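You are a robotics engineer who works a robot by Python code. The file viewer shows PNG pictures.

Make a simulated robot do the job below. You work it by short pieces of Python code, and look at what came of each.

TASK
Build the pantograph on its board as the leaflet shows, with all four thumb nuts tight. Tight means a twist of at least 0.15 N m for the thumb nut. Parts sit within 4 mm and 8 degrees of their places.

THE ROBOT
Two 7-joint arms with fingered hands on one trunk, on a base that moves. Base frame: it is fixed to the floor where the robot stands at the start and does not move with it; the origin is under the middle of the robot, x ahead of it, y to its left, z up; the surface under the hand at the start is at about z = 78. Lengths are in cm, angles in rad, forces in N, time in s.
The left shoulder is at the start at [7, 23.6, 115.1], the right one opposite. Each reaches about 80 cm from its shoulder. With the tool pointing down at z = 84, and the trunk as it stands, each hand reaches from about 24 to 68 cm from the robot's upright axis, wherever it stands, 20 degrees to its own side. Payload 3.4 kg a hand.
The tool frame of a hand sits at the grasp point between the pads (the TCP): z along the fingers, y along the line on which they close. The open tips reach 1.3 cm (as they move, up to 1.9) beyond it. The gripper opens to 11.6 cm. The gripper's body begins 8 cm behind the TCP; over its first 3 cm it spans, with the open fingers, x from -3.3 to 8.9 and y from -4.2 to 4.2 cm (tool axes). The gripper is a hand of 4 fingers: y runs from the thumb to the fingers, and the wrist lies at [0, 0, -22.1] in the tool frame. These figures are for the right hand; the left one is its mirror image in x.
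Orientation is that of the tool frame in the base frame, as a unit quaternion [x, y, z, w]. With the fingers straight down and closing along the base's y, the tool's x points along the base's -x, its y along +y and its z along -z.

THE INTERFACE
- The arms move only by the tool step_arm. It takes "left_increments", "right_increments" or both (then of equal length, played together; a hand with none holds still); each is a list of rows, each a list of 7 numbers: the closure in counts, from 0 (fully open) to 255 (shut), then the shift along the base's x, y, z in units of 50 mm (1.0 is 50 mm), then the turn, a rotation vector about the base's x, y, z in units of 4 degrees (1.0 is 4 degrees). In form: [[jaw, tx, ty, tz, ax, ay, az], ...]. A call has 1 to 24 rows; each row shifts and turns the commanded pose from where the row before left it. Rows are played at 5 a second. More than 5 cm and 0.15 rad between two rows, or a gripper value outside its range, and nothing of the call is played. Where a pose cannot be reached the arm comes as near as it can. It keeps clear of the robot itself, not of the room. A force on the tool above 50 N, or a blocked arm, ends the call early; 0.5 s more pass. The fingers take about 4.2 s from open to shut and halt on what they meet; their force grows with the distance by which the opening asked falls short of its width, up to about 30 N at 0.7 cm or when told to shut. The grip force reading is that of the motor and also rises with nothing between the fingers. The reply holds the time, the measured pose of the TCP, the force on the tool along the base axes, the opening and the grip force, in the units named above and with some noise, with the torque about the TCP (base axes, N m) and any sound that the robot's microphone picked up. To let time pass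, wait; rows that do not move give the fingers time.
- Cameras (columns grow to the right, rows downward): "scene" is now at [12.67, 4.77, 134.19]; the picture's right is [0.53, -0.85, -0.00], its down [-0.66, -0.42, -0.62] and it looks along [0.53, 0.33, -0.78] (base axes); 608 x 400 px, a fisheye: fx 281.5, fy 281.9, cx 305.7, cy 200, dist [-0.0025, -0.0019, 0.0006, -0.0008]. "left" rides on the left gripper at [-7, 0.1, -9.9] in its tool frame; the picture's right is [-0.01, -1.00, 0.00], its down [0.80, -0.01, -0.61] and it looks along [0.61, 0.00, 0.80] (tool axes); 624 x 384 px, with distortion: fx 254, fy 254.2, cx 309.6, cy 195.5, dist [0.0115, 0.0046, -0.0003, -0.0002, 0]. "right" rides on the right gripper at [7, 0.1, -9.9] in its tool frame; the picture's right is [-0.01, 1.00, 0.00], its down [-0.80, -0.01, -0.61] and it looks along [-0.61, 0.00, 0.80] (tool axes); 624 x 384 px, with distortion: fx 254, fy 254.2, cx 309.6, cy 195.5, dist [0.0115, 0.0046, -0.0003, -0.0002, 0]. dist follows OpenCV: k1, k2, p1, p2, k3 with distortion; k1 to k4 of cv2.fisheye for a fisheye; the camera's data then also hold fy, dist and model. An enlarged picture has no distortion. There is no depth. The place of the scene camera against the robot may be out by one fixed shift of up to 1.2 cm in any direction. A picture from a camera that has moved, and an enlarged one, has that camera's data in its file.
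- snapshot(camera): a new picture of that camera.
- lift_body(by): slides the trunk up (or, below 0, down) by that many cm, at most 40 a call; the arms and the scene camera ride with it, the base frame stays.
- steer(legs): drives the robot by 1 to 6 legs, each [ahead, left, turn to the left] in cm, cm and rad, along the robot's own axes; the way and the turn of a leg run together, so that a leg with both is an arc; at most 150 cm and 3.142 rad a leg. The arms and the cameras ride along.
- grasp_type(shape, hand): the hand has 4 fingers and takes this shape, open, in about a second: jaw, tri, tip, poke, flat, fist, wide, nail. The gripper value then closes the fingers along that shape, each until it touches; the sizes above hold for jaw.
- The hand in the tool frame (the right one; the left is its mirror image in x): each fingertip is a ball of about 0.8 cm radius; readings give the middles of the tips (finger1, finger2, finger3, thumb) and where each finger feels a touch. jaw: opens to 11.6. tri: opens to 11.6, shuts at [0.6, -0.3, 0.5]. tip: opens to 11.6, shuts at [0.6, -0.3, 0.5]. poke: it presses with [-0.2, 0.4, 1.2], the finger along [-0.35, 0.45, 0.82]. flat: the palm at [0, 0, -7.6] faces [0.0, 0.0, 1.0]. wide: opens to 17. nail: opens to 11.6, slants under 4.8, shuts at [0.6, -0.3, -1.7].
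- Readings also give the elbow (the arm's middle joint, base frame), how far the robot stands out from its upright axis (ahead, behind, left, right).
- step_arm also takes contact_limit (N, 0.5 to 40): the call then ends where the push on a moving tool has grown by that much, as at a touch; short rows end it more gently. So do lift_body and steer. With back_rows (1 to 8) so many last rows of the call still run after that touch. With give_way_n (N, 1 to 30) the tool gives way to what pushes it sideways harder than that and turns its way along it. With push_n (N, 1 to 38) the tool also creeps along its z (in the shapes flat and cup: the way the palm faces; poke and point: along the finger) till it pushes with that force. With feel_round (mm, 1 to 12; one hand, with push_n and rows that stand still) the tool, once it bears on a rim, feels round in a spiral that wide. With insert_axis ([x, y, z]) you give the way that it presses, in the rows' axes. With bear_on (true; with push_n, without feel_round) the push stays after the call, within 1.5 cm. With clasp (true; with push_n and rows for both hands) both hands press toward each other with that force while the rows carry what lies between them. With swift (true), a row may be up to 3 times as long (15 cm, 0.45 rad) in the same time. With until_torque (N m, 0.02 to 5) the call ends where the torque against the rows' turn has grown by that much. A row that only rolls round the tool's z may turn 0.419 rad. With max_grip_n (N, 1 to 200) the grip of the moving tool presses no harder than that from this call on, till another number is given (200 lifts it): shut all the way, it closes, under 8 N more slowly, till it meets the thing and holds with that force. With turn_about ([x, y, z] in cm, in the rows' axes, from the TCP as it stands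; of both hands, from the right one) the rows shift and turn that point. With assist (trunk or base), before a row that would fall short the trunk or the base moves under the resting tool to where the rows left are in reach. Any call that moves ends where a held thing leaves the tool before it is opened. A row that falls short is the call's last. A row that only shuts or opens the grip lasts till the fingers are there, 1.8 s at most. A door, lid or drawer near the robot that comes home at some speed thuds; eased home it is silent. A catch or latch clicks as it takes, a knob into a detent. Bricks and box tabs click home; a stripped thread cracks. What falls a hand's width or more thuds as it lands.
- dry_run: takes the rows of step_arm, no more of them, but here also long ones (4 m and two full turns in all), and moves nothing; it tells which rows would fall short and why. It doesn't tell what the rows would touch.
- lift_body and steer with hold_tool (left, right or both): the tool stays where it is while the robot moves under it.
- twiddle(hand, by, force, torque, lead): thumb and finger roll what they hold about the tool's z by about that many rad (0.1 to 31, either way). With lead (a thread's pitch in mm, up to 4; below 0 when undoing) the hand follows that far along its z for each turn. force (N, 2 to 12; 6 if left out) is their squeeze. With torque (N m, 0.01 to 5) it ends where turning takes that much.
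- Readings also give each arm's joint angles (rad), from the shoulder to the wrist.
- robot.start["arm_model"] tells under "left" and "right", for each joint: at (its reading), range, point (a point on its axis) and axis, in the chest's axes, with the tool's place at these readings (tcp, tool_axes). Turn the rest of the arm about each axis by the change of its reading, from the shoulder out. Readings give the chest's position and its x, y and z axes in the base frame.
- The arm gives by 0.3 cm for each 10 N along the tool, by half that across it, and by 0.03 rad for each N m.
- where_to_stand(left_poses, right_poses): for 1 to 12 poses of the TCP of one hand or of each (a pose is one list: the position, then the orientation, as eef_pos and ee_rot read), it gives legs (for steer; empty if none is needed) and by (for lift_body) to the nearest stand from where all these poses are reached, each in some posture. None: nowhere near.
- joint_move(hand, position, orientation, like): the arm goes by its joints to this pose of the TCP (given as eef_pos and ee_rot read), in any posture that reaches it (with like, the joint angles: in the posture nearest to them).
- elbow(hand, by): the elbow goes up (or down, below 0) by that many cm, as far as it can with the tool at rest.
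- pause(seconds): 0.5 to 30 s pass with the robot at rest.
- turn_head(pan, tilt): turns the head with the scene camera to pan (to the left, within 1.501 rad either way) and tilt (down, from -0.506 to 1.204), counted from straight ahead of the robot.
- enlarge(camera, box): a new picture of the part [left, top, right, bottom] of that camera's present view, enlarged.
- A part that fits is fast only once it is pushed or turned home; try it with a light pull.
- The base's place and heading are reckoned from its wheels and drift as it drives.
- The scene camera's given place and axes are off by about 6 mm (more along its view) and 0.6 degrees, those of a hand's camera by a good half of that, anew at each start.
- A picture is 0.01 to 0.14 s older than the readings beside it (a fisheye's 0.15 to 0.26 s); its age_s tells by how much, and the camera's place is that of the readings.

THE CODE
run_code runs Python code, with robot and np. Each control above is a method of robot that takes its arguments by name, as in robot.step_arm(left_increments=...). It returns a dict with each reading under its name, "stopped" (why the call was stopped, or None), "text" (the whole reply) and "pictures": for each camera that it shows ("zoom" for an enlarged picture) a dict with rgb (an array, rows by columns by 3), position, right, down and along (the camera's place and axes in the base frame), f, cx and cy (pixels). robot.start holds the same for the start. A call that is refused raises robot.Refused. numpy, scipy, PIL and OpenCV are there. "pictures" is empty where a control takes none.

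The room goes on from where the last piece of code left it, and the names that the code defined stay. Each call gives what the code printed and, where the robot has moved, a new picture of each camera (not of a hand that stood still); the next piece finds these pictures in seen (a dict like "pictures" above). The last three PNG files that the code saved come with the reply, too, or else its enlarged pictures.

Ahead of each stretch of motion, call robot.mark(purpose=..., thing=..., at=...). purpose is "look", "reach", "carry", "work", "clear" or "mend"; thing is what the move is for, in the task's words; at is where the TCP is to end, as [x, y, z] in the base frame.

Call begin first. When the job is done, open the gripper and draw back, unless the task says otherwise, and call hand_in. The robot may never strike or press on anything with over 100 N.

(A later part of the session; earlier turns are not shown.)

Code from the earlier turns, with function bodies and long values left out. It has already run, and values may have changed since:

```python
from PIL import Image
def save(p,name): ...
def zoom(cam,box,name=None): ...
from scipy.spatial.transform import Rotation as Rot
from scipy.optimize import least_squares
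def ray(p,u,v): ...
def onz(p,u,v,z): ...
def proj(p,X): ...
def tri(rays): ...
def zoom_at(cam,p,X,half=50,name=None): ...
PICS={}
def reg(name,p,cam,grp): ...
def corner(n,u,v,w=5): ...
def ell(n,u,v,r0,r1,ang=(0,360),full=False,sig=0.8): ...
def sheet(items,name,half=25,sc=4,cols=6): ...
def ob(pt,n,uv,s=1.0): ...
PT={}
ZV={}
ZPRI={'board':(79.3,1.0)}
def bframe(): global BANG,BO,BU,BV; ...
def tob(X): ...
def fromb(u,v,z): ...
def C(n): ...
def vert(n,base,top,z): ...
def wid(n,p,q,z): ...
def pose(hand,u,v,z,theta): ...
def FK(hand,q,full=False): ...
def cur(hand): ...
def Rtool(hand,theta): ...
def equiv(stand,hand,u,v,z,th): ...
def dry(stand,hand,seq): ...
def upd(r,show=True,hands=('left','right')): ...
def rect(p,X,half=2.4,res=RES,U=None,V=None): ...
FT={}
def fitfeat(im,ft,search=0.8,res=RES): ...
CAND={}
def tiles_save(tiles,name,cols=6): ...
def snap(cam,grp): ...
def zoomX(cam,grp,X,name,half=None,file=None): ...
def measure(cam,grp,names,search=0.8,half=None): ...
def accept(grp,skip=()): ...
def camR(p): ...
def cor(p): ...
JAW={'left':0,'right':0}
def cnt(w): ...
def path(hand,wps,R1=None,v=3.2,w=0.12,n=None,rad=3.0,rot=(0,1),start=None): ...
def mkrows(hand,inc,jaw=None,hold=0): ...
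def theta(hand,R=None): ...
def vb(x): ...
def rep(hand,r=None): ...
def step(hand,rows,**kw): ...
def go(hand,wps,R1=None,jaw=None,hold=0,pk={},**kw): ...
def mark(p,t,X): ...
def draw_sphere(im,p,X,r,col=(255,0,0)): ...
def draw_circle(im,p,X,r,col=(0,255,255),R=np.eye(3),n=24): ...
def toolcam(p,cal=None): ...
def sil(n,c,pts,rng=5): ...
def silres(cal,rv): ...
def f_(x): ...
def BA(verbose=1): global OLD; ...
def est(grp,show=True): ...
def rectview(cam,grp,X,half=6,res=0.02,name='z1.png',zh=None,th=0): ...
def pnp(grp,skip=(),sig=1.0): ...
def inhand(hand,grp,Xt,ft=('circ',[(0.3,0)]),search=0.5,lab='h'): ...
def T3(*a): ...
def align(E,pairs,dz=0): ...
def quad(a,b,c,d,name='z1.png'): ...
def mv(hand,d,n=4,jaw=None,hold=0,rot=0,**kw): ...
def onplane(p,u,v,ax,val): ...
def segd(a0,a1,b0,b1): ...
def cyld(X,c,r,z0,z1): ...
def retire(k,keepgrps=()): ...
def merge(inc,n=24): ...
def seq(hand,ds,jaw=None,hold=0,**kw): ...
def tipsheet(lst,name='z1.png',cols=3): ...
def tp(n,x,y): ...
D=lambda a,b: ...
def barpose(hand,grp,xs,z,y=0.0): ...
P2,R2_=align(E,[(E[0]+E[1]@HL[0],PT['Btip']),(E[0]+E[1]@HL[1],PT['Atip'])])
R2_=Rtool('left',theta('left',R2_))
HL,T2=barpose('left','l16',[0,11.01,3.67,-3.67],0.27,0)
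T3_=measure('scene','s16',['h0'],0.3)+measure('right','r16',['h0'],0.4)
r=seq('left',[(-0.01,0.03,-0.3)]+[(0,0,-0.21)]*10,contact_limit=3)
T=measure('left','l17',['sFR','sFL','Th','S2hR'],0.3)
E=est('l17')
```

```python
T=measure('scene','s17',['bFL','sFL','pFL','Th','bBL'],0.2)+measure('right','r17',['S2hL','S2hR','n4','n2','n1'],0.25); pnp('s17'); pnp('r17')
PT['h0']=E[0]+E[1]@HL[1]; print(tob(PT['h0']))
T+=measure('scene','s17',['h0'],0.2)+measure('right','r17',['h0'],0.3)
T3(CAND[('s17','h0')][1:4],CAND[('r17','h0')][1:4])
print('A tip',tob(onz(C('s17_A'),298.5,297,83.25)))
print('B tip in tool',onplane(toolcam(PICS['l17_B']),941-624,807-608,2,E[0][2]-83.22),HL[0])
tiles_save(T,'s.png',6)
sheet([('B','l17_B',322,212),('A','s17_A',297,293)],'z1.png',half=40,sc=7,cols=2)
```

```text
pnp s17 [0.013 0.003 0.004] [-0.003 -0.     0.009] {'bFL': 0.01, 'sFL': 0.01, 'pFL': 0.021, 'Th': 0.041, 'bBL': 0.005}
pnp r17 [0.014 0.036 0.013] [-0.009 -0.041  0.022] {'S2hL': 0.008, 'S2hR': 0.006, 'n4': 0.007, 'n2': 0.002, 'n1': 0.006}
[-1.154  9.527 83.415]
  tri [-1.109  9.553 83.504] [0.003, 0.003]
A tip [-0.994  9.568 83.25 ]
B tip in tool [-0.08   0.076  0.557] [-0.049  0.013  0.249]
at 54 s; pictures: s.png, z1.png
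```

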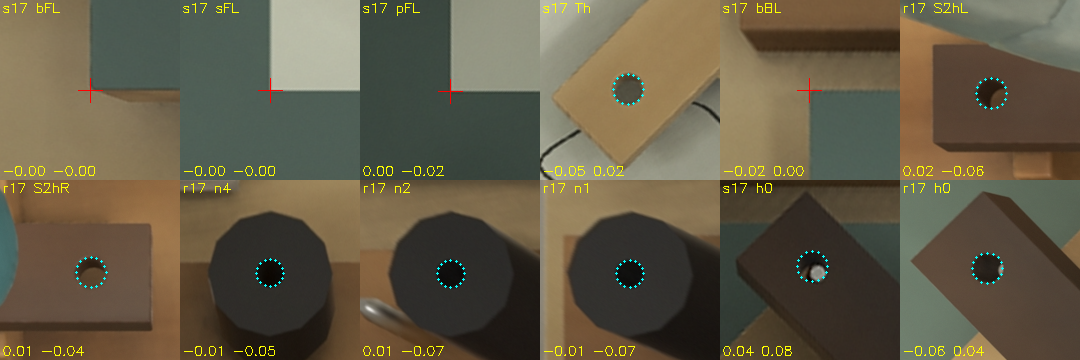

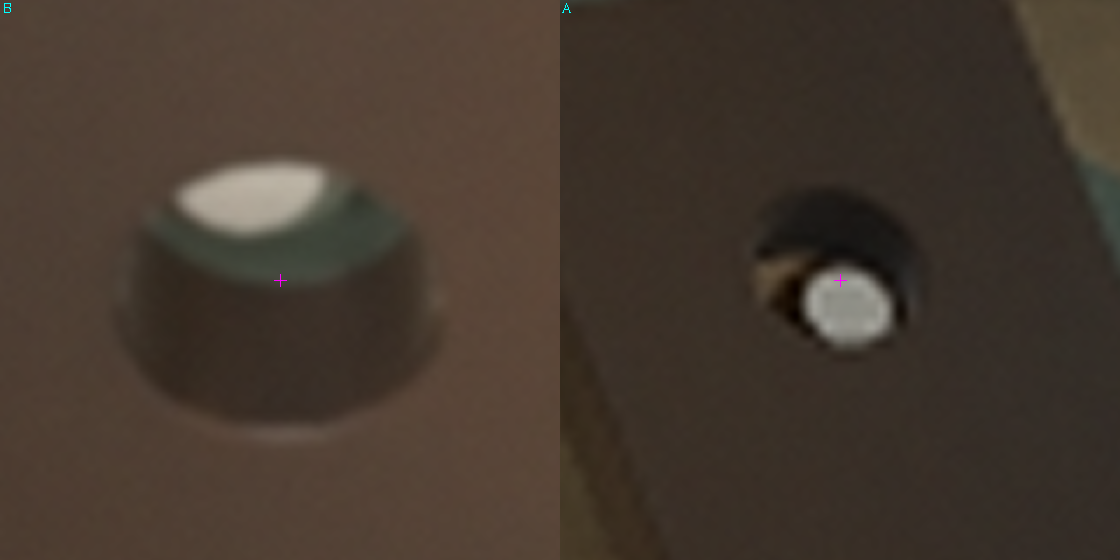

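```python
CAND.clear()
r=seq('left',[(0.13,0.0,0),(0,0,-0.1)]+[(0,0,-0.2)]*8,contact_limit=5)
T=measure('left','l18',['sFR','sFL','Th'],0.3); pnp('l18'); E=est('l18'); print('h2',tob(E[0]+E[1]@HL[0]))
zoomX('scene','s18',PT['Atip'],'s18_A',20); zoomX('scene','s18',fromb(14,-5,82),'s18_Q',25); zoomX('right','r18',PT['Atip']-[0,0,1],'r18_A',52); zoomX('left','l18',PT['Btip'],'l18_B',80)
quad('s18_A','s18_Q','r18_A','l18_B')
```

```text
left t 56.6 pos [ 6.862  1.752 82.34 ] th 135.21 tilt [ 0.247 -0.067] F [-0.517  0.321  4.   ] T [0.024 0.033 0.01 ] w 1.75 g 15.8 stopped None
   tips [[-1.98, 1.48, 0.41], [1.99, 1.48, 0.31], [1.83, -1.57, 0.4], [-1.85, -1.5, 0.45]] q [1.421, 0.302, -1.758, 1.888, 1.358, -1.395, 0.831] elbow [-23.327  -0.002 110.57 ] chest [9.92, -4.15, 114.94]
    {'left_touch': [[-1.95, 0.99, 0.38], [1.87, 1.06, 0.42], [1.89, -0.99, 0.44], [-1.93, -1.06, 0.4]], "left joints allow a turn about the tool's z of": [3.84, -2.269]}
pnp l18 [-0.15  -0.078  0.079] [-0.002 -0.046 -0.02 ] {'sFR': 0.021, 'sFL': 0.014, 'Th': 0.015}
est l18 [ 6.856  1.747 82.308] th 135.05 tilt [ 0.232 -0.015]
h2 [ 6.901  1.721 82.06 ]
at 57 s; pictures: scene, left, z1.png
```

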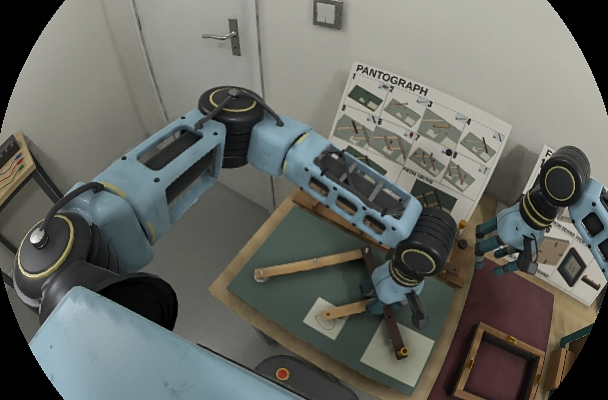

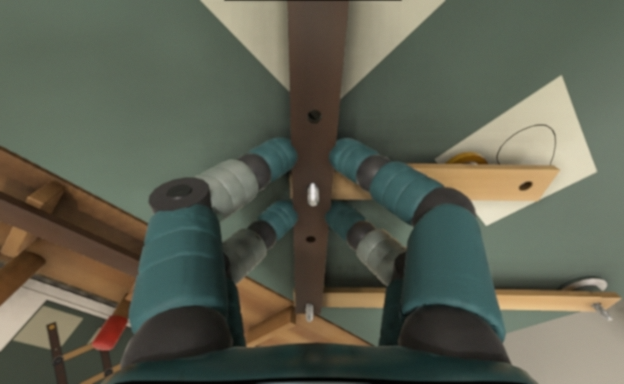

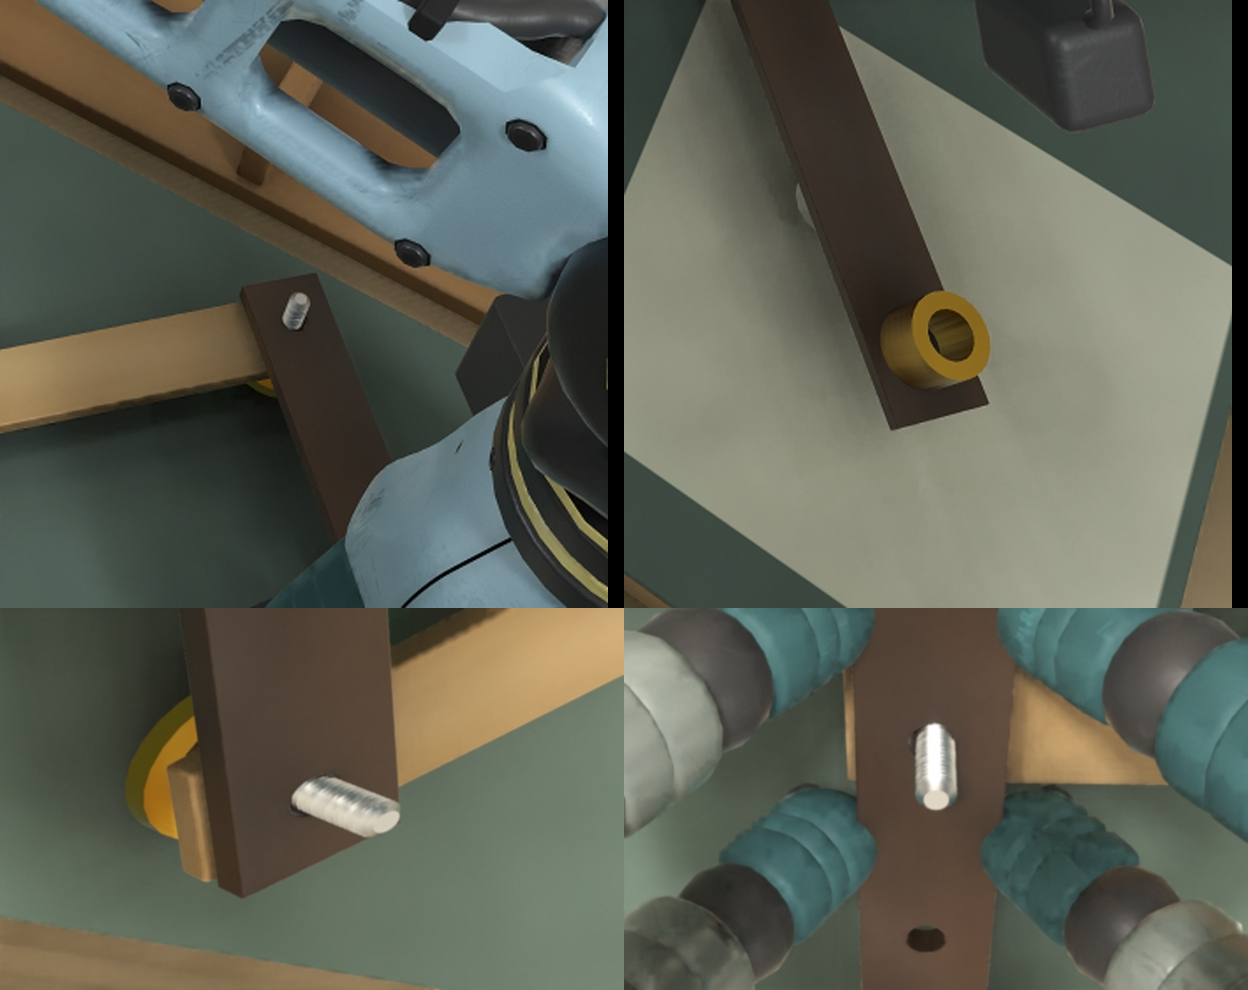

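```python
accept('l18')
for g,uv in (('l13',(218,47)),('l14',(226,118)),('l14',(245,210)),('l8',(254,116)),('l8',(242,22)),('l2',(217,155)),('l2',(198,82))):
    print(g,tob(onz(C(g),*uv,80.2)))
for k in 'n1 n2 n3 n4 red pen'.split(): print(k,tob(PT[k]))
print('leaflet bottom',tob(onz(C('a'),149,104,78.4)),tob(onz(C('c'),418,212,78.4)))
ims=[rectview('right','r18',fromb(-10,24,80.25),12,0.03,None,zh=110),rectview('left','l2',fromb(-10,24,80.25),12,0.03,None)]
Image.fromarray(np.hstack(ims)[200:600]).save('z1.png')
def dry2(hand,seq_):
    P,R=cur(hand); rows=[]
    for t in seq_:
        P2,R2_=fromb(*t[:3]),Rtool(hand,t[3])
        rows.append([JAW[hand]]+list((P2-P)/5)+list(np.degrees(Rot.from_matrix(R2_@R.T).as_rotvec())/4)); P,R=P2,R2_
    print(robot.dry_run(**{hand+'_increments':[[float(x) for x in r] for r in rows]})['text'].split('\n')[0])
dry2('left',[(-10.6,24.85,88,135),(-10.6,24.85,80.4,135),(-8.8,1.7,86,135),(0.6,25.3,80.4,135),(-19,24.6,80.4,135),(-16.5,-6,85,225),(-16.5,-6,84,225),(-16.5,-6,82.5,225)])
```

```text
l13 [-0.994 24.437 80.2  ]
l14 [-6.79  24.429 80.2  ]
l14 [-12.463  24.377  80.2  ]
l8 [-6.855 24.521 80.2  ]
l8 [-0.962 24.494 80.2  ]
l2 [-12.85  24.22  80.2 ]
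l2 [-6.825 24.355 80.2  ]
n1 [-19.044  24.543  80.27 ]
n2 [-10.627  24.83   80.27 ]
n3 [ 0.544 25.252 80.27 ]
n4 [19.556 25.078 80.27 ]
red [ 8.032 24.509 83.173]
pen [16.034 24.514 87.174]
leaflet bottom [-23.377  28.35   78.4  ] [18.756 28.296 78.4  ]
left hand would fall short: row 6, 7, 8 (row 6: joint 4 at its end (1 is at the shoulder); short by 1.5 cm and 0.07 rad; the last pose is in reach with the trunk moved by 5.0 cm; with assist the robot looks for a place from which the rows are in reach)
at 57 s; pictures: scene, z1.png
```

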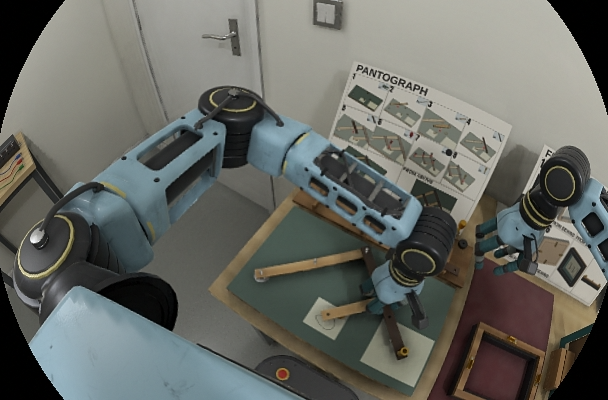

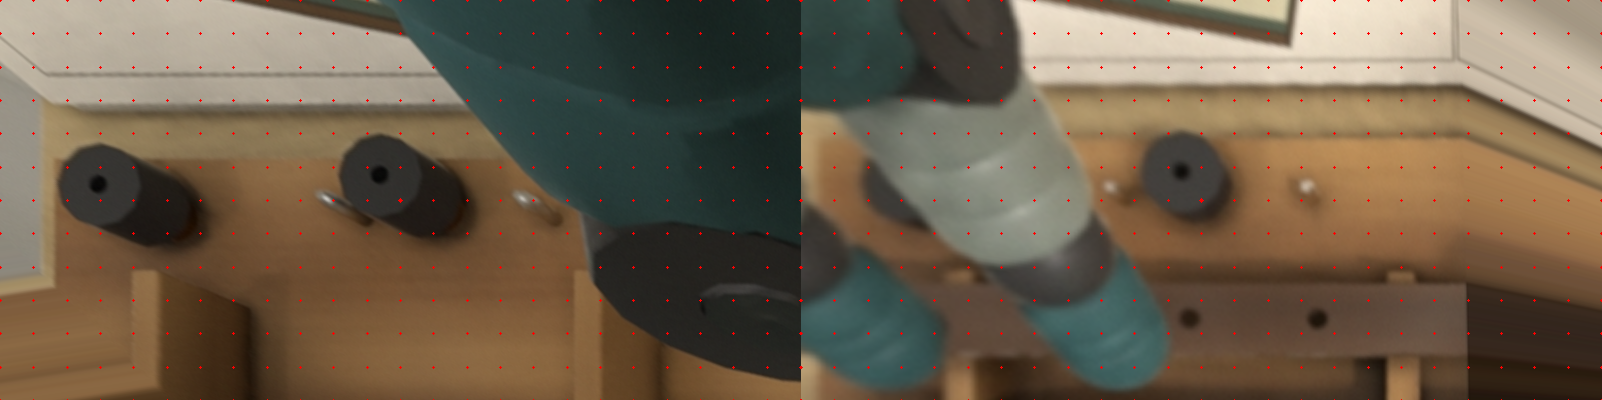

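```python
mark('clear','long dark bar',fromb(-10.6,23.5,89))
rows=mkrows('left',[],cnt(2.6),hold=1)+mkrows('left',path('left',[E[0]+[0,0,4]],start=E,n=3))
step('left',rows)
a0=tob(PT['S2hL']); a1=tob(PT['S2hR']); thS2=np.degrees(np.arctan2(*(a0-a1)[[1,0]]))%360; print(a0,a1,thS2)
print('rails',tob(onz(C('r10'),400,55,80.7)),tob(onz(C('r8'),335,150,80.7)))
gS2=fromb(12.9,np.interp(12.9,[a0[0],a1[0]],[a0[1],a1[1]]),ZV['L2']+0.33)
mark('reach','short dark bar',gS2)
L=path('left',[fromb(-10.6,23.5,89)],Rtool('left',135),n=15)
R_=path('right',[gS2+[0,-0.5,8.5],gS2+[0,0,1.6]],Rtool('right',thS2),n=15,rad=3,rot=(0,0.85))
print(np.abs(R_).max(0))
r=upd(robot.step_arm(left_increments=mkrows('left',L),right_increments=mkrows('right',R_)),False); rep('left',r); rep('right')
T=measure('right','r19',['S2hL','S2hR','n2','n3','n1','n4'],0.3); pnp('r19'); E=est('r19')
PT['Q']=fromb(14.62,-6.08,84.1); FT['Q']=FT['holder']
T+=measure('scene','s19',['bFL','sFL','pFL','pFR','pBR','Th','Q'],0.2)
tiles_save(T,'s.png',7)
tipsheet([('scene','s19','Btip'),('scene','s19','Atip'),('scene','s19','Mtip')])
```

```text
left t 58.9 pos [ 6.873  1.964 85.95 ] th 135.21 tilt [ 0.27  -0.179] F [ 0.484  0.125 -0.4  ] T [-0.015  0.017  0.03 ] w 2.61 g 0.1 stopped None
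   tips [[-1.96, 2.12, 0.48], [1.93, 2.13, 0.49], [1.93, -2.16, 0.44], [-1.81, -2.09, 0.4]] q [1.471, 0.319, -1.691, 1.927, 1.431, -1.457, 0.831] elbow [-23.493   0.12  111.87 ] chest [9.94, -4.15, 114.93]
    {"left joints allow a turn about the tool's z of": [3.84, -2.269]}
[ 8.036 16.209 81.167] [19.042 16.196 81.167] 179.9327835487407
rails [16.923 16.69  80.7  ] [ 8.942 18.268 80.7  ]
[0.006 0.241 0.267 0.01  0.003 2.03 ]
left t 62.3 pos [-10.667  23.379  89.12 ] th 134.54 tilt [0. 0.] F [-0.631  0.043 -0.5  ] T [-0.009  0.004  0.01 ] w 2.61 g 0.1 stopped None
   tips [[-1.96, 2.12, 0.48], [1.93, 2.13, 0.49], [1.93, -2.16, 0.44], [-1.81, -2.09, 0.4]] q [1.527, 0.518, -1.611, 1.257, 1.552, -1.496, -0.061] elbow [-28.639  -1.428 113.71 ] chest [10.01, -3.98, 115.12]
    {"left joints allow a turn about the tool's z of": [2.793, -2.967], "right joints allow a turn about the tool's z of": [5.411, -0.873]}
right t 62.3 pos [12.898 16.159 83.14 ] th 179.90 tilt [-0.095 -0.477] F [-0.446 -0.033 -0.6  ] T [0.035 0.007 0.   ] w 2.62 g 0.1 stopped None
   tips [[1.9, 2.05, 0.38], [-1.93, 2.11, 0.4], [-1.95, -2.06, 0.42], [1.92, -2.01, 0.51]] q [1.347, 0.422, -1.569, 1.485, 1.381, -1.464, -2.061] elbow [ 37.985  -0.662 109.21 ] chest [10.01, -3.98, 115.12]
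pnp r19 [0.13  0.001 0.007] [0.067 0.011 0.019] {'S2hL': 0.009, 'S2hR': 0.034, 'n2': 0.022, 'n3': 0.321, 'n1': 0.104, 'n4': 0.028}
est r19 [12.749 16.167 83.047] th 180.00 tilt [-0.098 -0.493]
at 62 s; pictures: scene, right, left, s.png, z1.png
```

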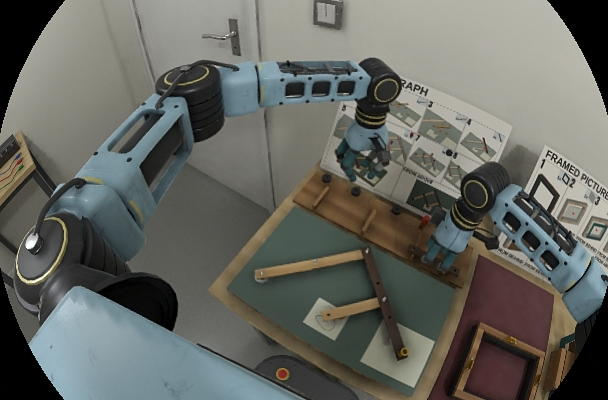

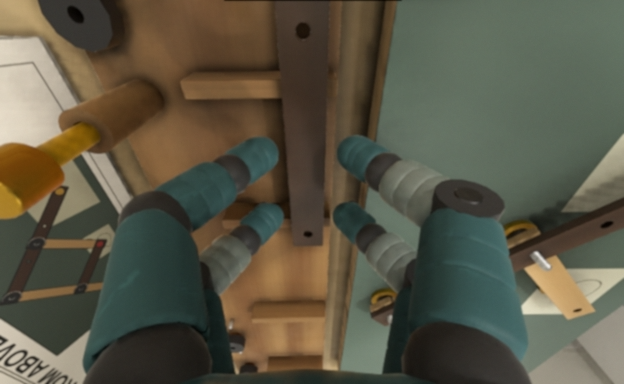

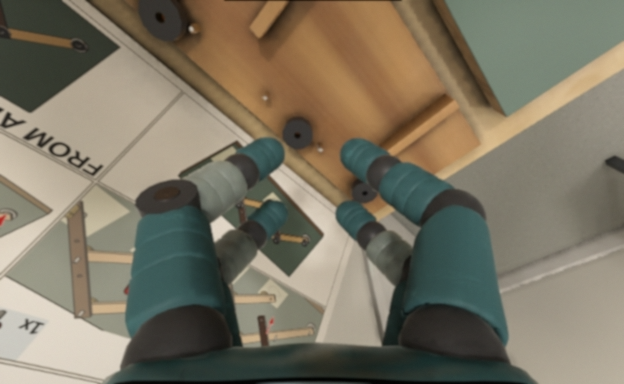

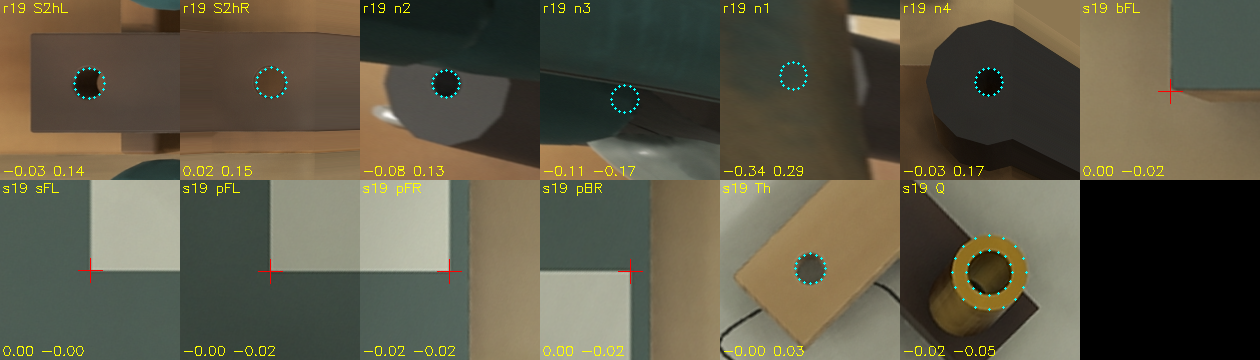

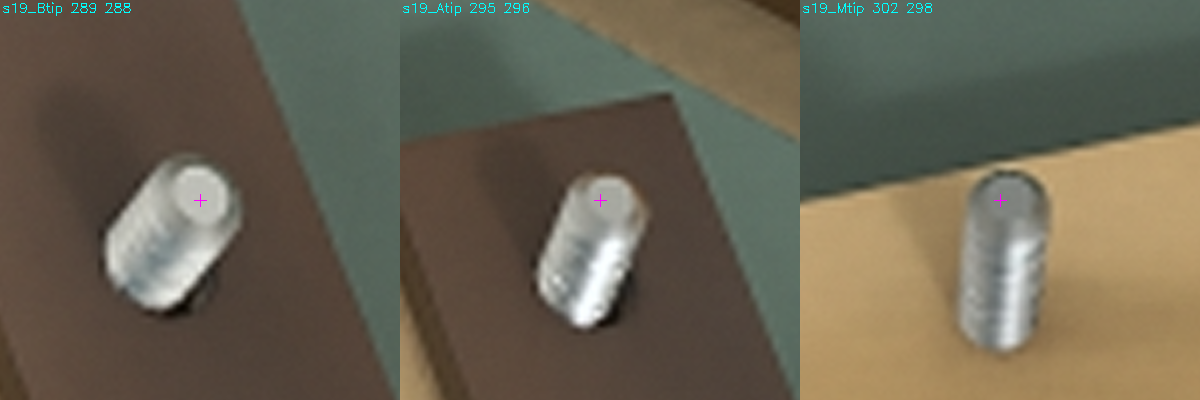

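```python
for k in ('Atip','Btip','Mtip','Th'): retire(k)
accept('r19',['n3','n1']); accept('s19')
ob('Btip','s19_Btip',tp('s19_Btip',200,195)); ob('Atip','s19_Atip',tp('s19_Atip',610,200)); ob('Mtip','s19_Mtip',tp('s19_Mtip',1009,199))
ZPRI['Q']=(84.1,0.07)
BA(0); E=est('r19')
for k in 'Atip Btip Mtip Th Q'.split(): print(k,tob(PT[k]))
print('MT',D('Mtip','Th'))
r=go('right',[gS2+0.1*BU],Rtool('right',thS2),pk=dict(start=E,n=4),contact_limit=4)
assert r['stopped'] is None
r=step('right',mkrows('right',[],255,hold=2),max_grip_n=14)
HS,T=barpose('right','r20',[6.05,-4.96],0.3,0.0)
T+=measure('right','r20',['n4','Th','pBL'],0.3); tiles_save(T,'s.png')
assert len(r.get('right_touch',[]))==4
E=(gS2+0.1*BU,cur('right')[1])
P2,R2_=align(E,[(E[0]+E[1]@HS[0],PT['Th']),(E[0]+E[1]@HS[1],PT['Mtip'])]); R2_=Rtool('right',theta('right',R2_)); P2[2]=84.5
mark('carry','short dark bar',np.r_[P2[:2],82.4])
r=go('right',[E[0]+[0,0,5.2],np.r_[P2[:2],86.7],P2],R2_,pk=dict(start=E,v=2.2,w=0.09,rad=2.0,rot=(0.2,0.92)))
```

```text
est r19 [12.745 16.182 83.041] th 180.03 tilt [-0.159 -0.495]
Atip [-0.926  9.569 83.261]
Btip [ 6.82   1.745 83.22 ]
Mtip [-8.72   1.775 83.266]
Th [-1.002 -6.043 81.604]
Q [14.604 -6.106 84.1  ]
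MT 10.985914269785853
right t 63.6 pos [13.176 16.204 81.63 ] th 180.02 tilt [0.031 0.159] F [ 0.24  -0.206 -0.2  ] T [-0.002  0.022  0.01 ] w 2.62 g 0.0 stopped None
   tips [[1.9, 2.05, 0.38], [-1.93, 2.11, 0.4], [-1.95, -2.06, 0.42], [1.92, -2.01, 0.51]] q [1.325, 0.428, -1.585, 1.485, 1.349, -1.433, -2.059] elbow [ 38.399  -0.903 108.62 ] chest [10.01, -3.98, 115.12]
    {"right joints allow a turn about the tool's z of": [5.76, -0.873]}
right t 64.9 pos [13.179 16.213 81.6  ] th 180.02 tilt [0.031 0.159] F [-0.745 -0.235 -0.5  ] T [ 0.054 -0.     0.   ] w 1.71 g 14.1 stopped None
   tips [[1.85, 1.66, 0.44], [-1.93, 1.51, 0.37], [-1.92, -1.52, 0.39], [1.93, -1.37, 0.35]] q [1.323, 0.428, -1.585, 1.484, 1.349, -1.433, -2.059] elbow [ 38.399  -0.903 108.62 ] chest [10.0, -3.98, 115.12]
    {'left_mean force': [-0.01, 0.0, -0.04], 'right_mean force': [0.1, 0.13, 0.24], 'right_touch': [[1.94, 1.11, 0.42], [-1.8, 1.0, 0.43], [-1.89, -1.03, 0.41], [1.77, -0.92, 0.43]], "right joints allow a turn about the tool's z of": [5.76, -0.873]}
inhand r20_in0 [6.    0.342 0.3  ]
inhand r20_in1 [-5.044 -0.058  0.3  ]
bar  [[ 6.004  0.341  0.263]
 [-4.998 -0.057  0.263]] cost 1.8003653305442643e-26
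align [-18.142 -17.892   0.   ] deg -43.32
right t 66.3 pos [12.337 15.478 85.98 ] th 180.02 tilt [0.126 0.223] F [-0.059 -0.408  0.4  ] T [ 0.061  0.018 -0.02 ] w 0.0 g 2.3 stopped stopped in row 5 (right hand): the held thing left the tool; the commanded pose is now the measured one
   tips [[1.9, 0.78, 0.39], [-1.85, 0.76, 0.46], [-1.87, -0.86, 0.43], [1.91, -0.81, 0.53]] q [1.403, 0.44, -1.56, 1.557, 1.412, -1.504, -2.012] elbow [ 38.633  -0.491 110.59 ] chest [9.98, -3.97, 115.09]
    {"right joints allow a turn about the tool's z of": [5.061, -0.873], 'stopped in row 5 (right hand)': 'the held thing left the tool; the commanded pose is now the measured one'}
at 66 s; pictures: scene, right, s.png
```

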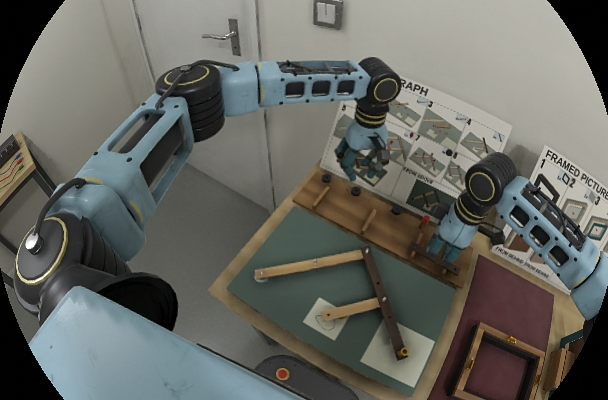

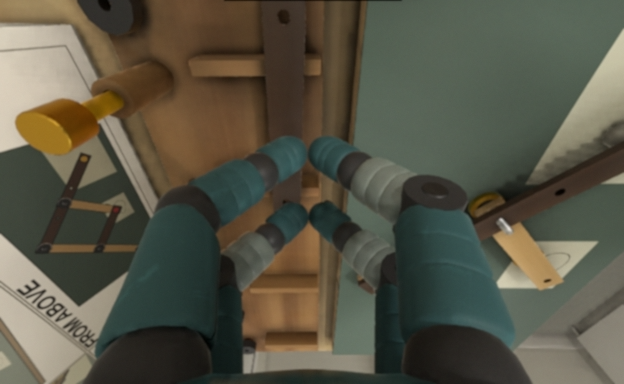

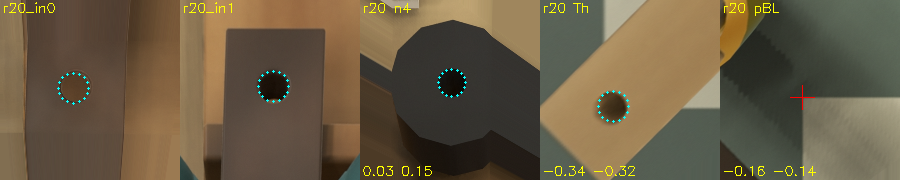

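```python
print(r['text'])
pnp('r20'); est('r20'); accept('r20')
for k in ('S2hL','S2hR'): retire(k)
T=measure('right','r21',['n4','Th','pBL','sFR'],0.3); pnp('r21'); E=est('r21')
T+=measure('right','r21',['S2hR','S2hL'],0.8)+measure('scene','s21',['S2hR','S2hL'],0.8)+measure('scene','s21',['pBR','bBR','n3','n4'],0.2)
tiles_save(T,'s.png',6)
zoomX('scene','s21',gS2,'s21_S2',35,'z1.png')
quad('r20','r20_in0','r20_in1',None,'z2.png')
```

```text
clock: 66.3
left_eef_pos: [55.72, 32.86, 89.11]
left_ee_rot: [0.834, 0.551, 0.001, 0.0]
left_wrist_force: [0.3, 0.5, 0.0]
left_torque: [0.0, 0.01, -0.04]
left_grip_width: 2.61
left_grasp_force: 0.0
left_shape: jaw
left_fingertips: [[-1.96, 2.12, 0.48], [1.93, 2.13, 0.49], [1.93, -2.16, 0.44], [-1.81, -2.09, 0.4]]
left_joint angles: [1.527, 0.518, -1.613, 1.257, 1.55, -1.496, -0.059]
left_elbow: [26.26, 40.26, 113.74]
right_eef_pos: [57.18, 8.56, 85.98]
right_ee_rot: [0.831, -0.557, 0.002, -0.001]
right_wrist_force: [-0.4, -0.1, 0.4]
right_torque: [0.04, -0.05, -0.02]
right_grip_width: 0.0
right_grasp_force: 2.3
right_shape: jaw
right_fingertips: [[1.9, 0.78, 0.39], [-1.85, 0.76, 0.46], [-1.87, -0.86, 0.43], [1.91, -0.81, 0.53]]
right_joint angles: [1.403, 0.44, -1.56, 1.557, 1.412, -1.504, -2.012]
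right_elbow: [52.39, -21.83, 110.59]
right joints allow a turn about the tool's z of: [5.061, -0.873]
trunk travel left (down, up): [-65.6, 28.4]
robot x, y, heading: [9.64, -4.23, 0.394]
stands out: [63.0, 26.3, 41.4, 38.8]
chest position: [9.98, -3.97, 115.09]
chest axes: [[0.9226, 0.3857, -0.0033], [-0.3857, 0.9226, -0.0005], [0.0029, 0.0017, 1.0]]
head pan, tilt: [0.559, 0.899]
stopped in row 5 (right hand): the held thing left the tool; the commanded pose is now the measured one
pnp r20 [ 0.053 -0.055  0.118] [ 0.041  0.001 -0.043] {'n4': 0.012, 'Th': 0.016, 'pBL': 0.024}
est r20 [13.069 16.179 81.453] th 179.99 tilt [-0.001  0.126]
pnp r21 [0.022 0.064 0.12 ] [-0.026  0.026 -0.005] {'n4': 0.012, 'Th': 0.011, 'pBL': 0.009, 'sFR': 0.008}
est r21 [12.424 15.488 85.928] th 179.97 tilt [0.047 0.294]
at 66 s; pictures: s.png, z1.png, z2.png
```

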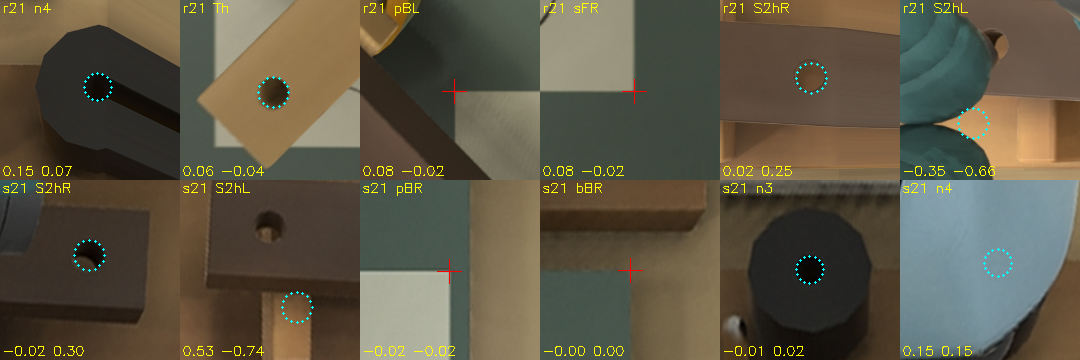

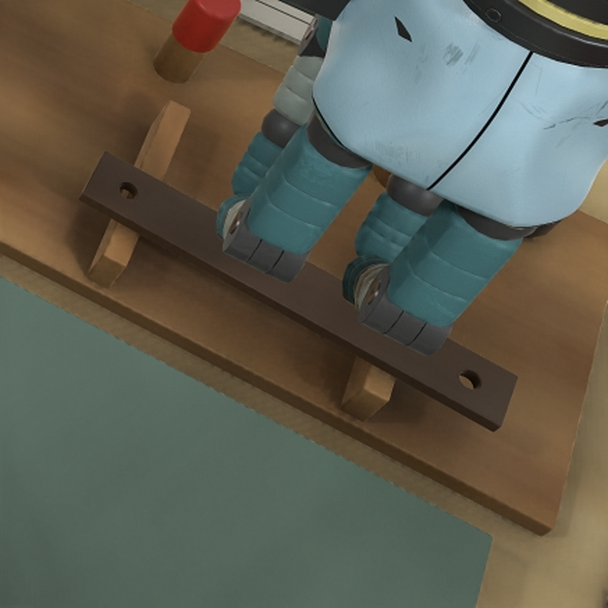

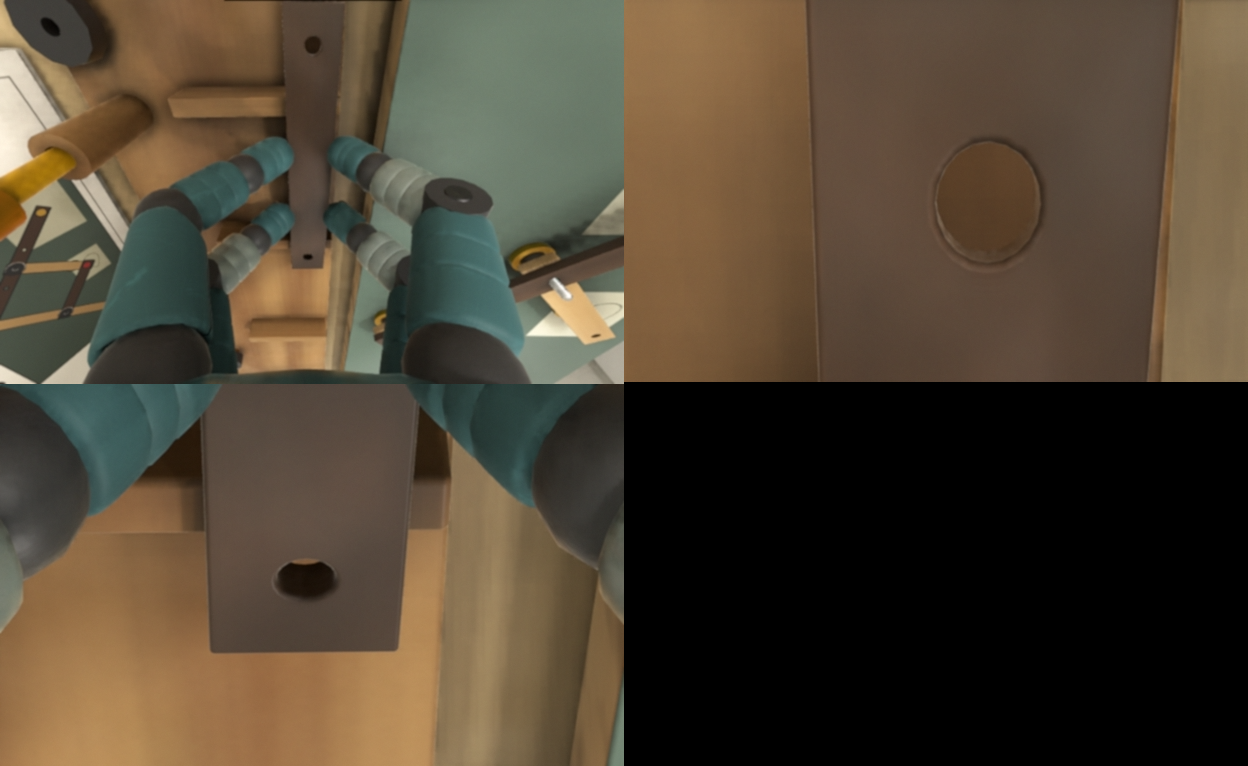

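```python
PT['S2hL']=PT['S2hL']+0.88*BV
T=measure('scene','s21',['S2hL'],0.3)
accept('r21',['S2hL']); accept('s21',['n4']); BA(0); E=est('r21')
a0=tob(PT['S2hL']); a1=tob(PT['S2hR']); thS2=np.degrees(np.arctan2(*(a0-a1)[[1,0]]))%360; print(a0,a1,thS2)
gS2=fromb(13.2,np.interp(13.2,[a0[0],a1[0]],[a0[1],a1[1]]),ZV['L2']+0.13)
mark('mend','short dark bar',gS2)
r=go('right',[gS2+[0,0,2.6],gS2],Rtool('right',thS2),jaw=cnt(2.8),pk=dict(start=E,n=11,rad=1),contact_limit=4)
T+=measure('right','r22',['n4','Th','pBL','S2hL','S2hR'],0.3); pnp('r22'); E=est('r22'); print(tob(gS2)); tiles_save(T,'s.png')
```

```text
est r21 [12.434 15.492 85.949] th 179.96 tilt [0.036 0.287]
[ 8.032 17.083 81.172] [19.055 16.469 81.172] 176.8085115597766
right t 69.2 pos [13.357 16.752 81.33 ] th 176.95 tilt [-0.071 -0.316] F [ 0.588 -0.674 -0.1  ] T [ 0.028 -0.011  0.   ] w 2.79 g 0.1 stopped None
   tips [[1.96, 2.11, 0.36], [-1.92, 2.21, 0.51], [-1.96, -2.24, 0.53], [1.96, -2.16, 0.51]] q [1.326, 0.415, -1.588, 1.442, 1.363, -1.429, -2.037] elbow [ 37.611  -0.682 108.47 ] chest [10.01, -3.98, 115.09]
    {"right joints allow a turn about the tool's z of": [5.76, -0.873]}
pnp r22 [-0.032 -0.008 -0.057] [ 0.021 -0.126  0.007] {'n4': 0.018, 'Th': 0.016, 'pBL': 0.003, 'S2hL': 0.011, 'S2hR': 0.044}
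est r22 [13.289 16.803 81.358] th 176.85 tilt [-0.082 -0.256]
[13.2   16.795 81.302]
at 69 s; pictures: scene, right, s.png
```

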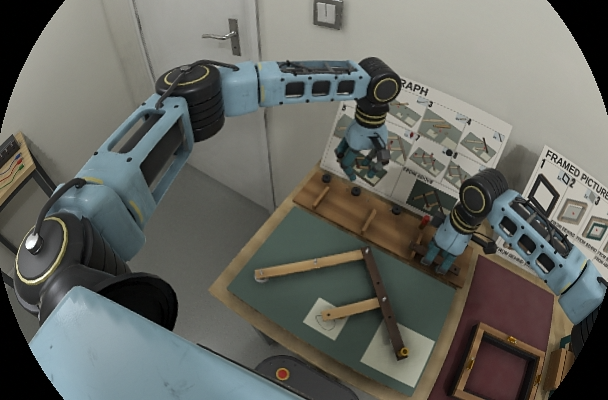

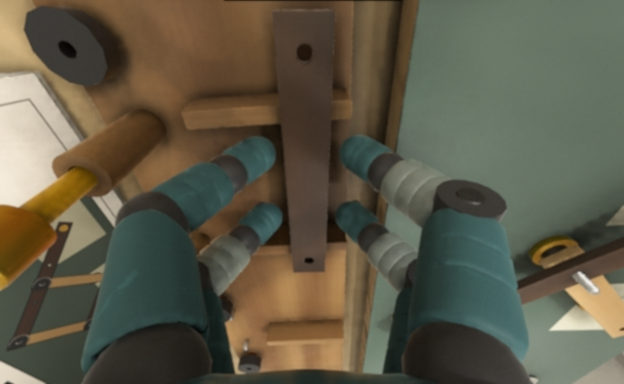

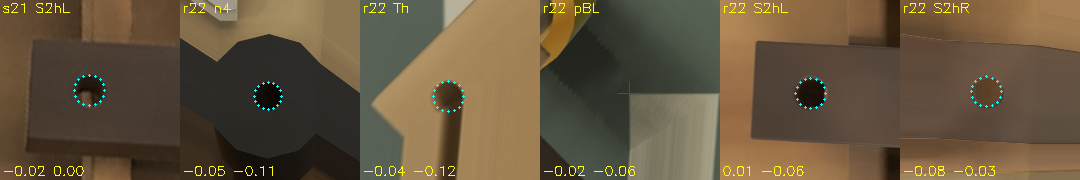

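```python
accept('r22')
r=seq('right',[(0,0,-0.1)],jaw=255,hold=2,max_grip_n=9)
HS,T=barpose('right','r23',[5.75,-5.26],0.1,0.0)
T+=measure('right','r23',['n4','Th','pBL'],0.3); pnp('r23'); E=est('r23'); tiles_save(T,'s.png')
```

```text
right t 70.2 pos [13.38  16.861 81.27 ] th 176.95 tilt [-0.071 -0.316] F [-0.142  0.707  0.5  ] T [-0.022 -0.002 -0.01 ] w 1.61 g 7.9 stopped None
   tips [[1.87, 1.59, 0.39], [-1.93, 1.54, 0.55], [-1.89, -1.6, 0.6], [1.83, -1.56, 0.43]] q [1.326, 0.415, -1.588, 1.442, 1.363, -1.428, -2.037] elbow [ 37.611  -0.682 108.47 ] chest [10.01, -3.98, 115.09]
    {'left_mean force': [0.0, 0.06, -0.1], 'right_mean force': [-0.01, 0.06, 0.41], 'right_touch': [[1.84, 1.0, 0.43], [-1.88, 1.08, 0.51], [-1.82, -0.96, 0.44], [1.79, -1.01, 0.45]], "right joints allow a turn about the tool's z of": [5.76, -0.873]}
inhand r23_in0 [5.812 0.132 0.1  ]
inhand r23_in1 [-5.25  -0.018  0.1  ]
bar  [[ 5.818  0.132  0.053]
 [-5.191 -0.017  0.053]] cost 3.912985595017231e-30
pnp r23 [-0.081  0.116  0.019] [-0.014 -0.017 -0.037] {'n4': 0.011, 'pBL': 0.002}
est r23 [13.286 16.813 81.261] th 176.85 tilt [ 0.015 -0.243]
at 70 s; pictures: scene, right, s.png
```

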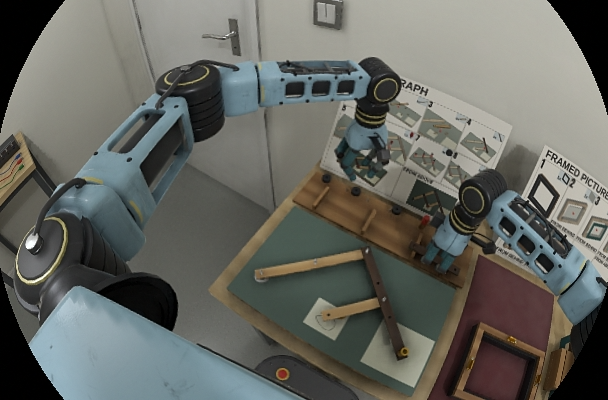

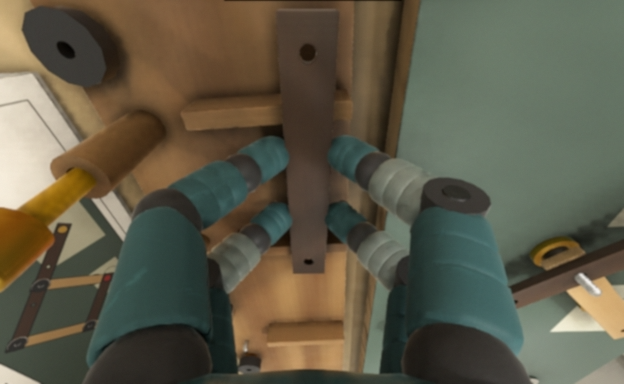

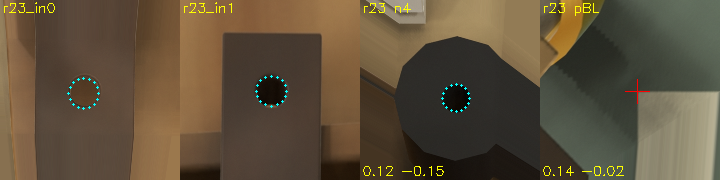

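```python
CAND.clear()
P2,R2_=align(E,[(E[0]+E[1]@HS[0],PT['Th']),(E[0]+E[1]@HS[1],PT['Mtip'])])
mark('carry','short dark bar',np.r_[P2[:2],82.2])
r=seq('right',[(0,0,0.2),(0,0,0.4),(0,0,0.6)])
E=(E[0]+[0,0,1.2],E[1])
HS,T=barpose('right','r24',[5.8,-5.21],0.06,0.05); tiles_save(T,'s.png')
```

```text
align [-18.327 -18.694   0.   ] deg -41.47
right t 71.4 pos [13.369 16.887 82.55 ] th 176.95 tilt [ 0.026 -0.255] F [-0.261 -0.109 -0.2  ] T [ 0.015 -0.017 -0.03 ] w 1.62 g 8.8 stopped None
   tips [[1.87, 1.59, 0.39], [-1.9, 1.52, 0.34], [-1.89, -1.6, 0.6], [1.83, -1.56, 0.43]] q [1.34, 0.421, -1.576, 1.456, 1.374, -1.449, -2.033] elbow [ 38.074  -0.635 109.06 ] chest [10.01, -3.98, 115.09]
    {'right_touch': [[1.85, 1.01, 0.43], [-1.75, 1.03, 0.34], [-1.95, -1.0, 0.56], [1.77, -1.02, 0.46]], "right joints allow a turn about the tool's z of": [5.585, -0.873]}
inhand r24_in0 [5.742 0.13  0.06 ]
inhand r24_in1 [-5.226 -0.032  0.06 ]
bar  [[ 5.737  0.13   0.096]
 [-5.272 -0.033  0.096]] cost 4.192042311529558e-27
at 71 s; pictures: scene, right, s.png
```

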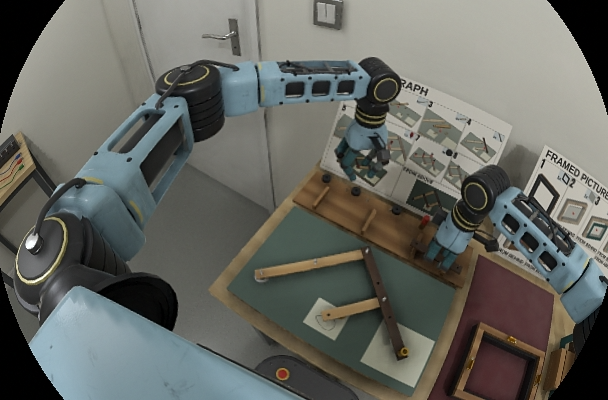

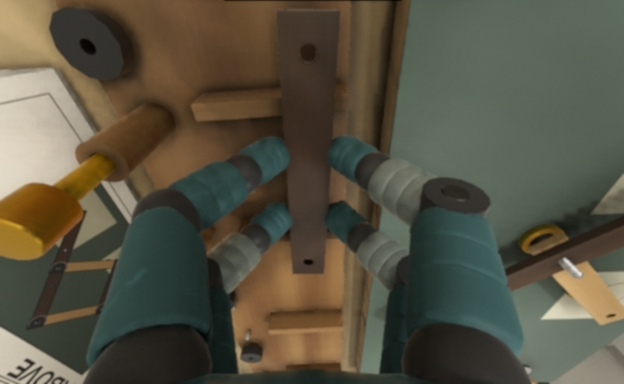

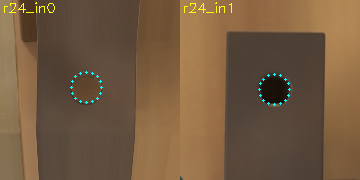

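```python
P2,R2_=align(E,[(E[0]+E[1]@HS[0],PT['Th']),(E[0]+E[1]@HS[1],PT['Mtip'])]); R2_=Rtool('right',theta('right',R2_)); P2[2]=84.2
r=go('right',[E[0]+[0,0,3.6],np.r_[P2[:2],86.1],P2],R2_,pk=dict(start=E,v=2.2,w=0.09,rad=1.8,rot=(0.15,0.92)))
T=measure('right','r25',['sFL','sFR','sBL','bBL','bFL','n2','n1'],0.25)+measure('scene','s25',['bFL','sFL','pFL','bBL'],0.2)
HS,T2=barpose('right','r25',[5.75,-5.26],0.09,0.05)
pnp('r25');pnp('s25'); E=est('r25')
PT['h0']=E[0]+E[1]@HS[1]; PT['h1']=E[0]+E[1]@HS[0]; FT['h1']=FT['h0']; print('hT',tob(PT['h1']),tob(PT['Th']),'hM',tob(PT['h0']),tob(PT['Mtip']))
T3_=measure('scene','s25',['h0','h1'],0.3)
tiles_save(T+T2+T3_,'s.png',7)
```

```text
align [-18.276 -18.757   0.   ] deg -41.40
right t 75.7 pos [-5.12  -1.961 84.14 ] th 135.49 tilt [0.201 0.158] F [-0.391 -0.164  0.8  ] T [-0.028  0.011 -0.01 ] w 1.62 g 9.2 stopped None
   tips [[1.87, 1.59, 0.39], [-1.88, 1.61, 0.43], [-1.84, -1.52, 0.4], [1.83, -1.56, 0.43]] q [1.286, -0.049, -1.614, 1.669, 1.279, -1.574, -0.634] elbow [ 25.191  -0.391 107.23 ] chest [9.92, -3.98, 115.08]
    {'right_touch': [[1.92, 1.07, 0.45], [-2.0, 0.98, 0.55], [-1.94, -1.06, 0.39], [1.83, -0.9, 0.4]], "right joints allow a turn about the tool's z of": [3.84, -2.269]}
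inhand r25_in0 [5.82  0.108 0.09 ]
inhand r25_in1 [-5.25   0.022  0.09 ]
bar  [[ 5.827  0.108  0.037]
 [-5.182  0.023  0.037]] cost 3.945267491077253e-27
pnp r25 [0.047 0.101 0.083] [ 0.122  0.07  -0.158] {'sFL': 0.07, 'sBL': 0.353, 'bBL': 0.041, 'bFL': 0.013, 'n2': 0.077, 'n1': 0.045}
pnp s25 [ 0.002 -0.013 -0.004] [-0.007 -0.004  0.007] {'bFL': 0.009, 'sFL': 0.003, 'pFL': 0.003, 'bBL': 0.006}
est r25 [-5.067 -1.933 84.165] th 135.61 tilt [0.204 0.088]
hT [-0.979 -6.087 84.136] [-0.998 -6.056 81.614] hM [-8.786  1.676 84.12 ] [-8.72   1.772 83.262]
at 76 s; pictures: scene, right, s.png
```

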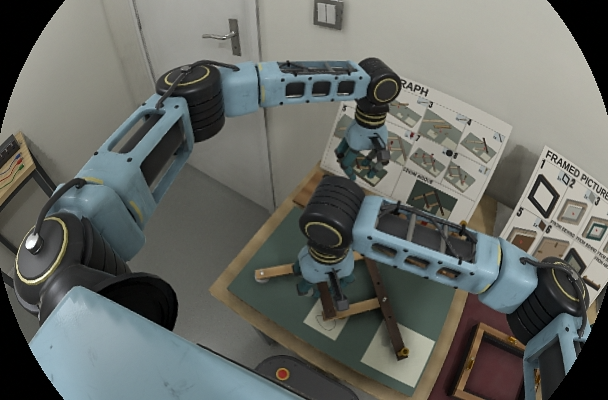

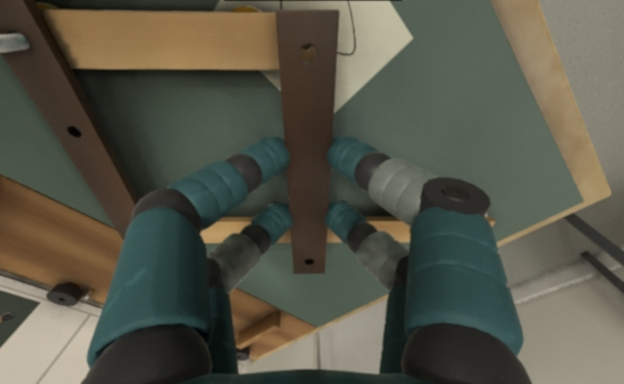

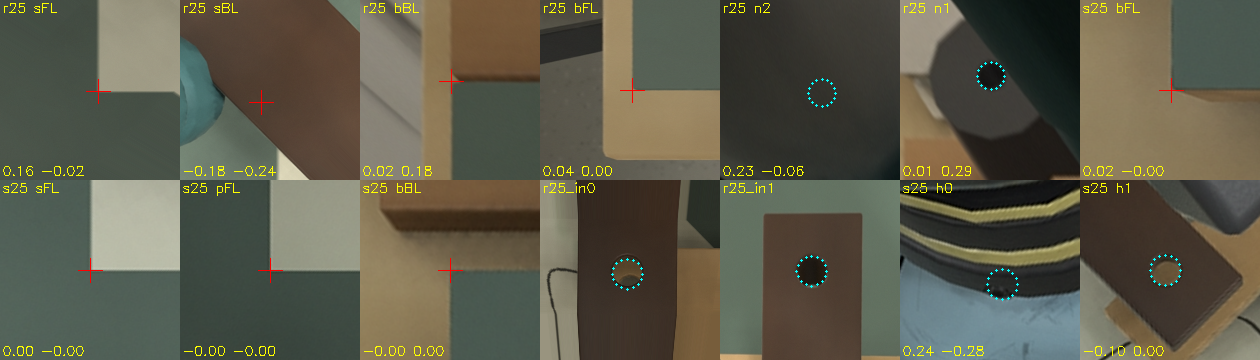

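```python
T=measure('right','r25',['n3'],0.3); pnp('r25',['sBL','n2']); E=est('r25')
hM=E[0]+E[1]@HS[1]; hT=E[0]+E[1]@HS[0]; print('hT',tob(hT),tob(PT['Th']),'hM',tob(hM),tob(PT['Mtip']))
o=CAND[('s25','h1')]; print('scene hT',tob(onz(C(o[1]),o[2],o[3],hT[2])))
tiles_save(T,'s.png'); quad('r25_in0','r25_in1',None,None)
```

```text
pnp r25 [0.119 0.069 0.131] [ 0.07   0.025 -0.048] {'sFL': 0.021, 'bBL': 0.012, 'bFL': 0.014, 'n1': 0.022, 'n3': 0.02}
est r25 [-5.12  -1.968 84.113] th 135.50 tilt [0.146 0.102]
hT [-1.04 -6.13 84.08] [-0.998 -6.056 81.614] hM [-8.832  1.648 84.074] [-8.72   1.772 83.262]
scene hT [-1.08 -6.07 84.08]
at 76 s; pictures: s.png, z1.png
```

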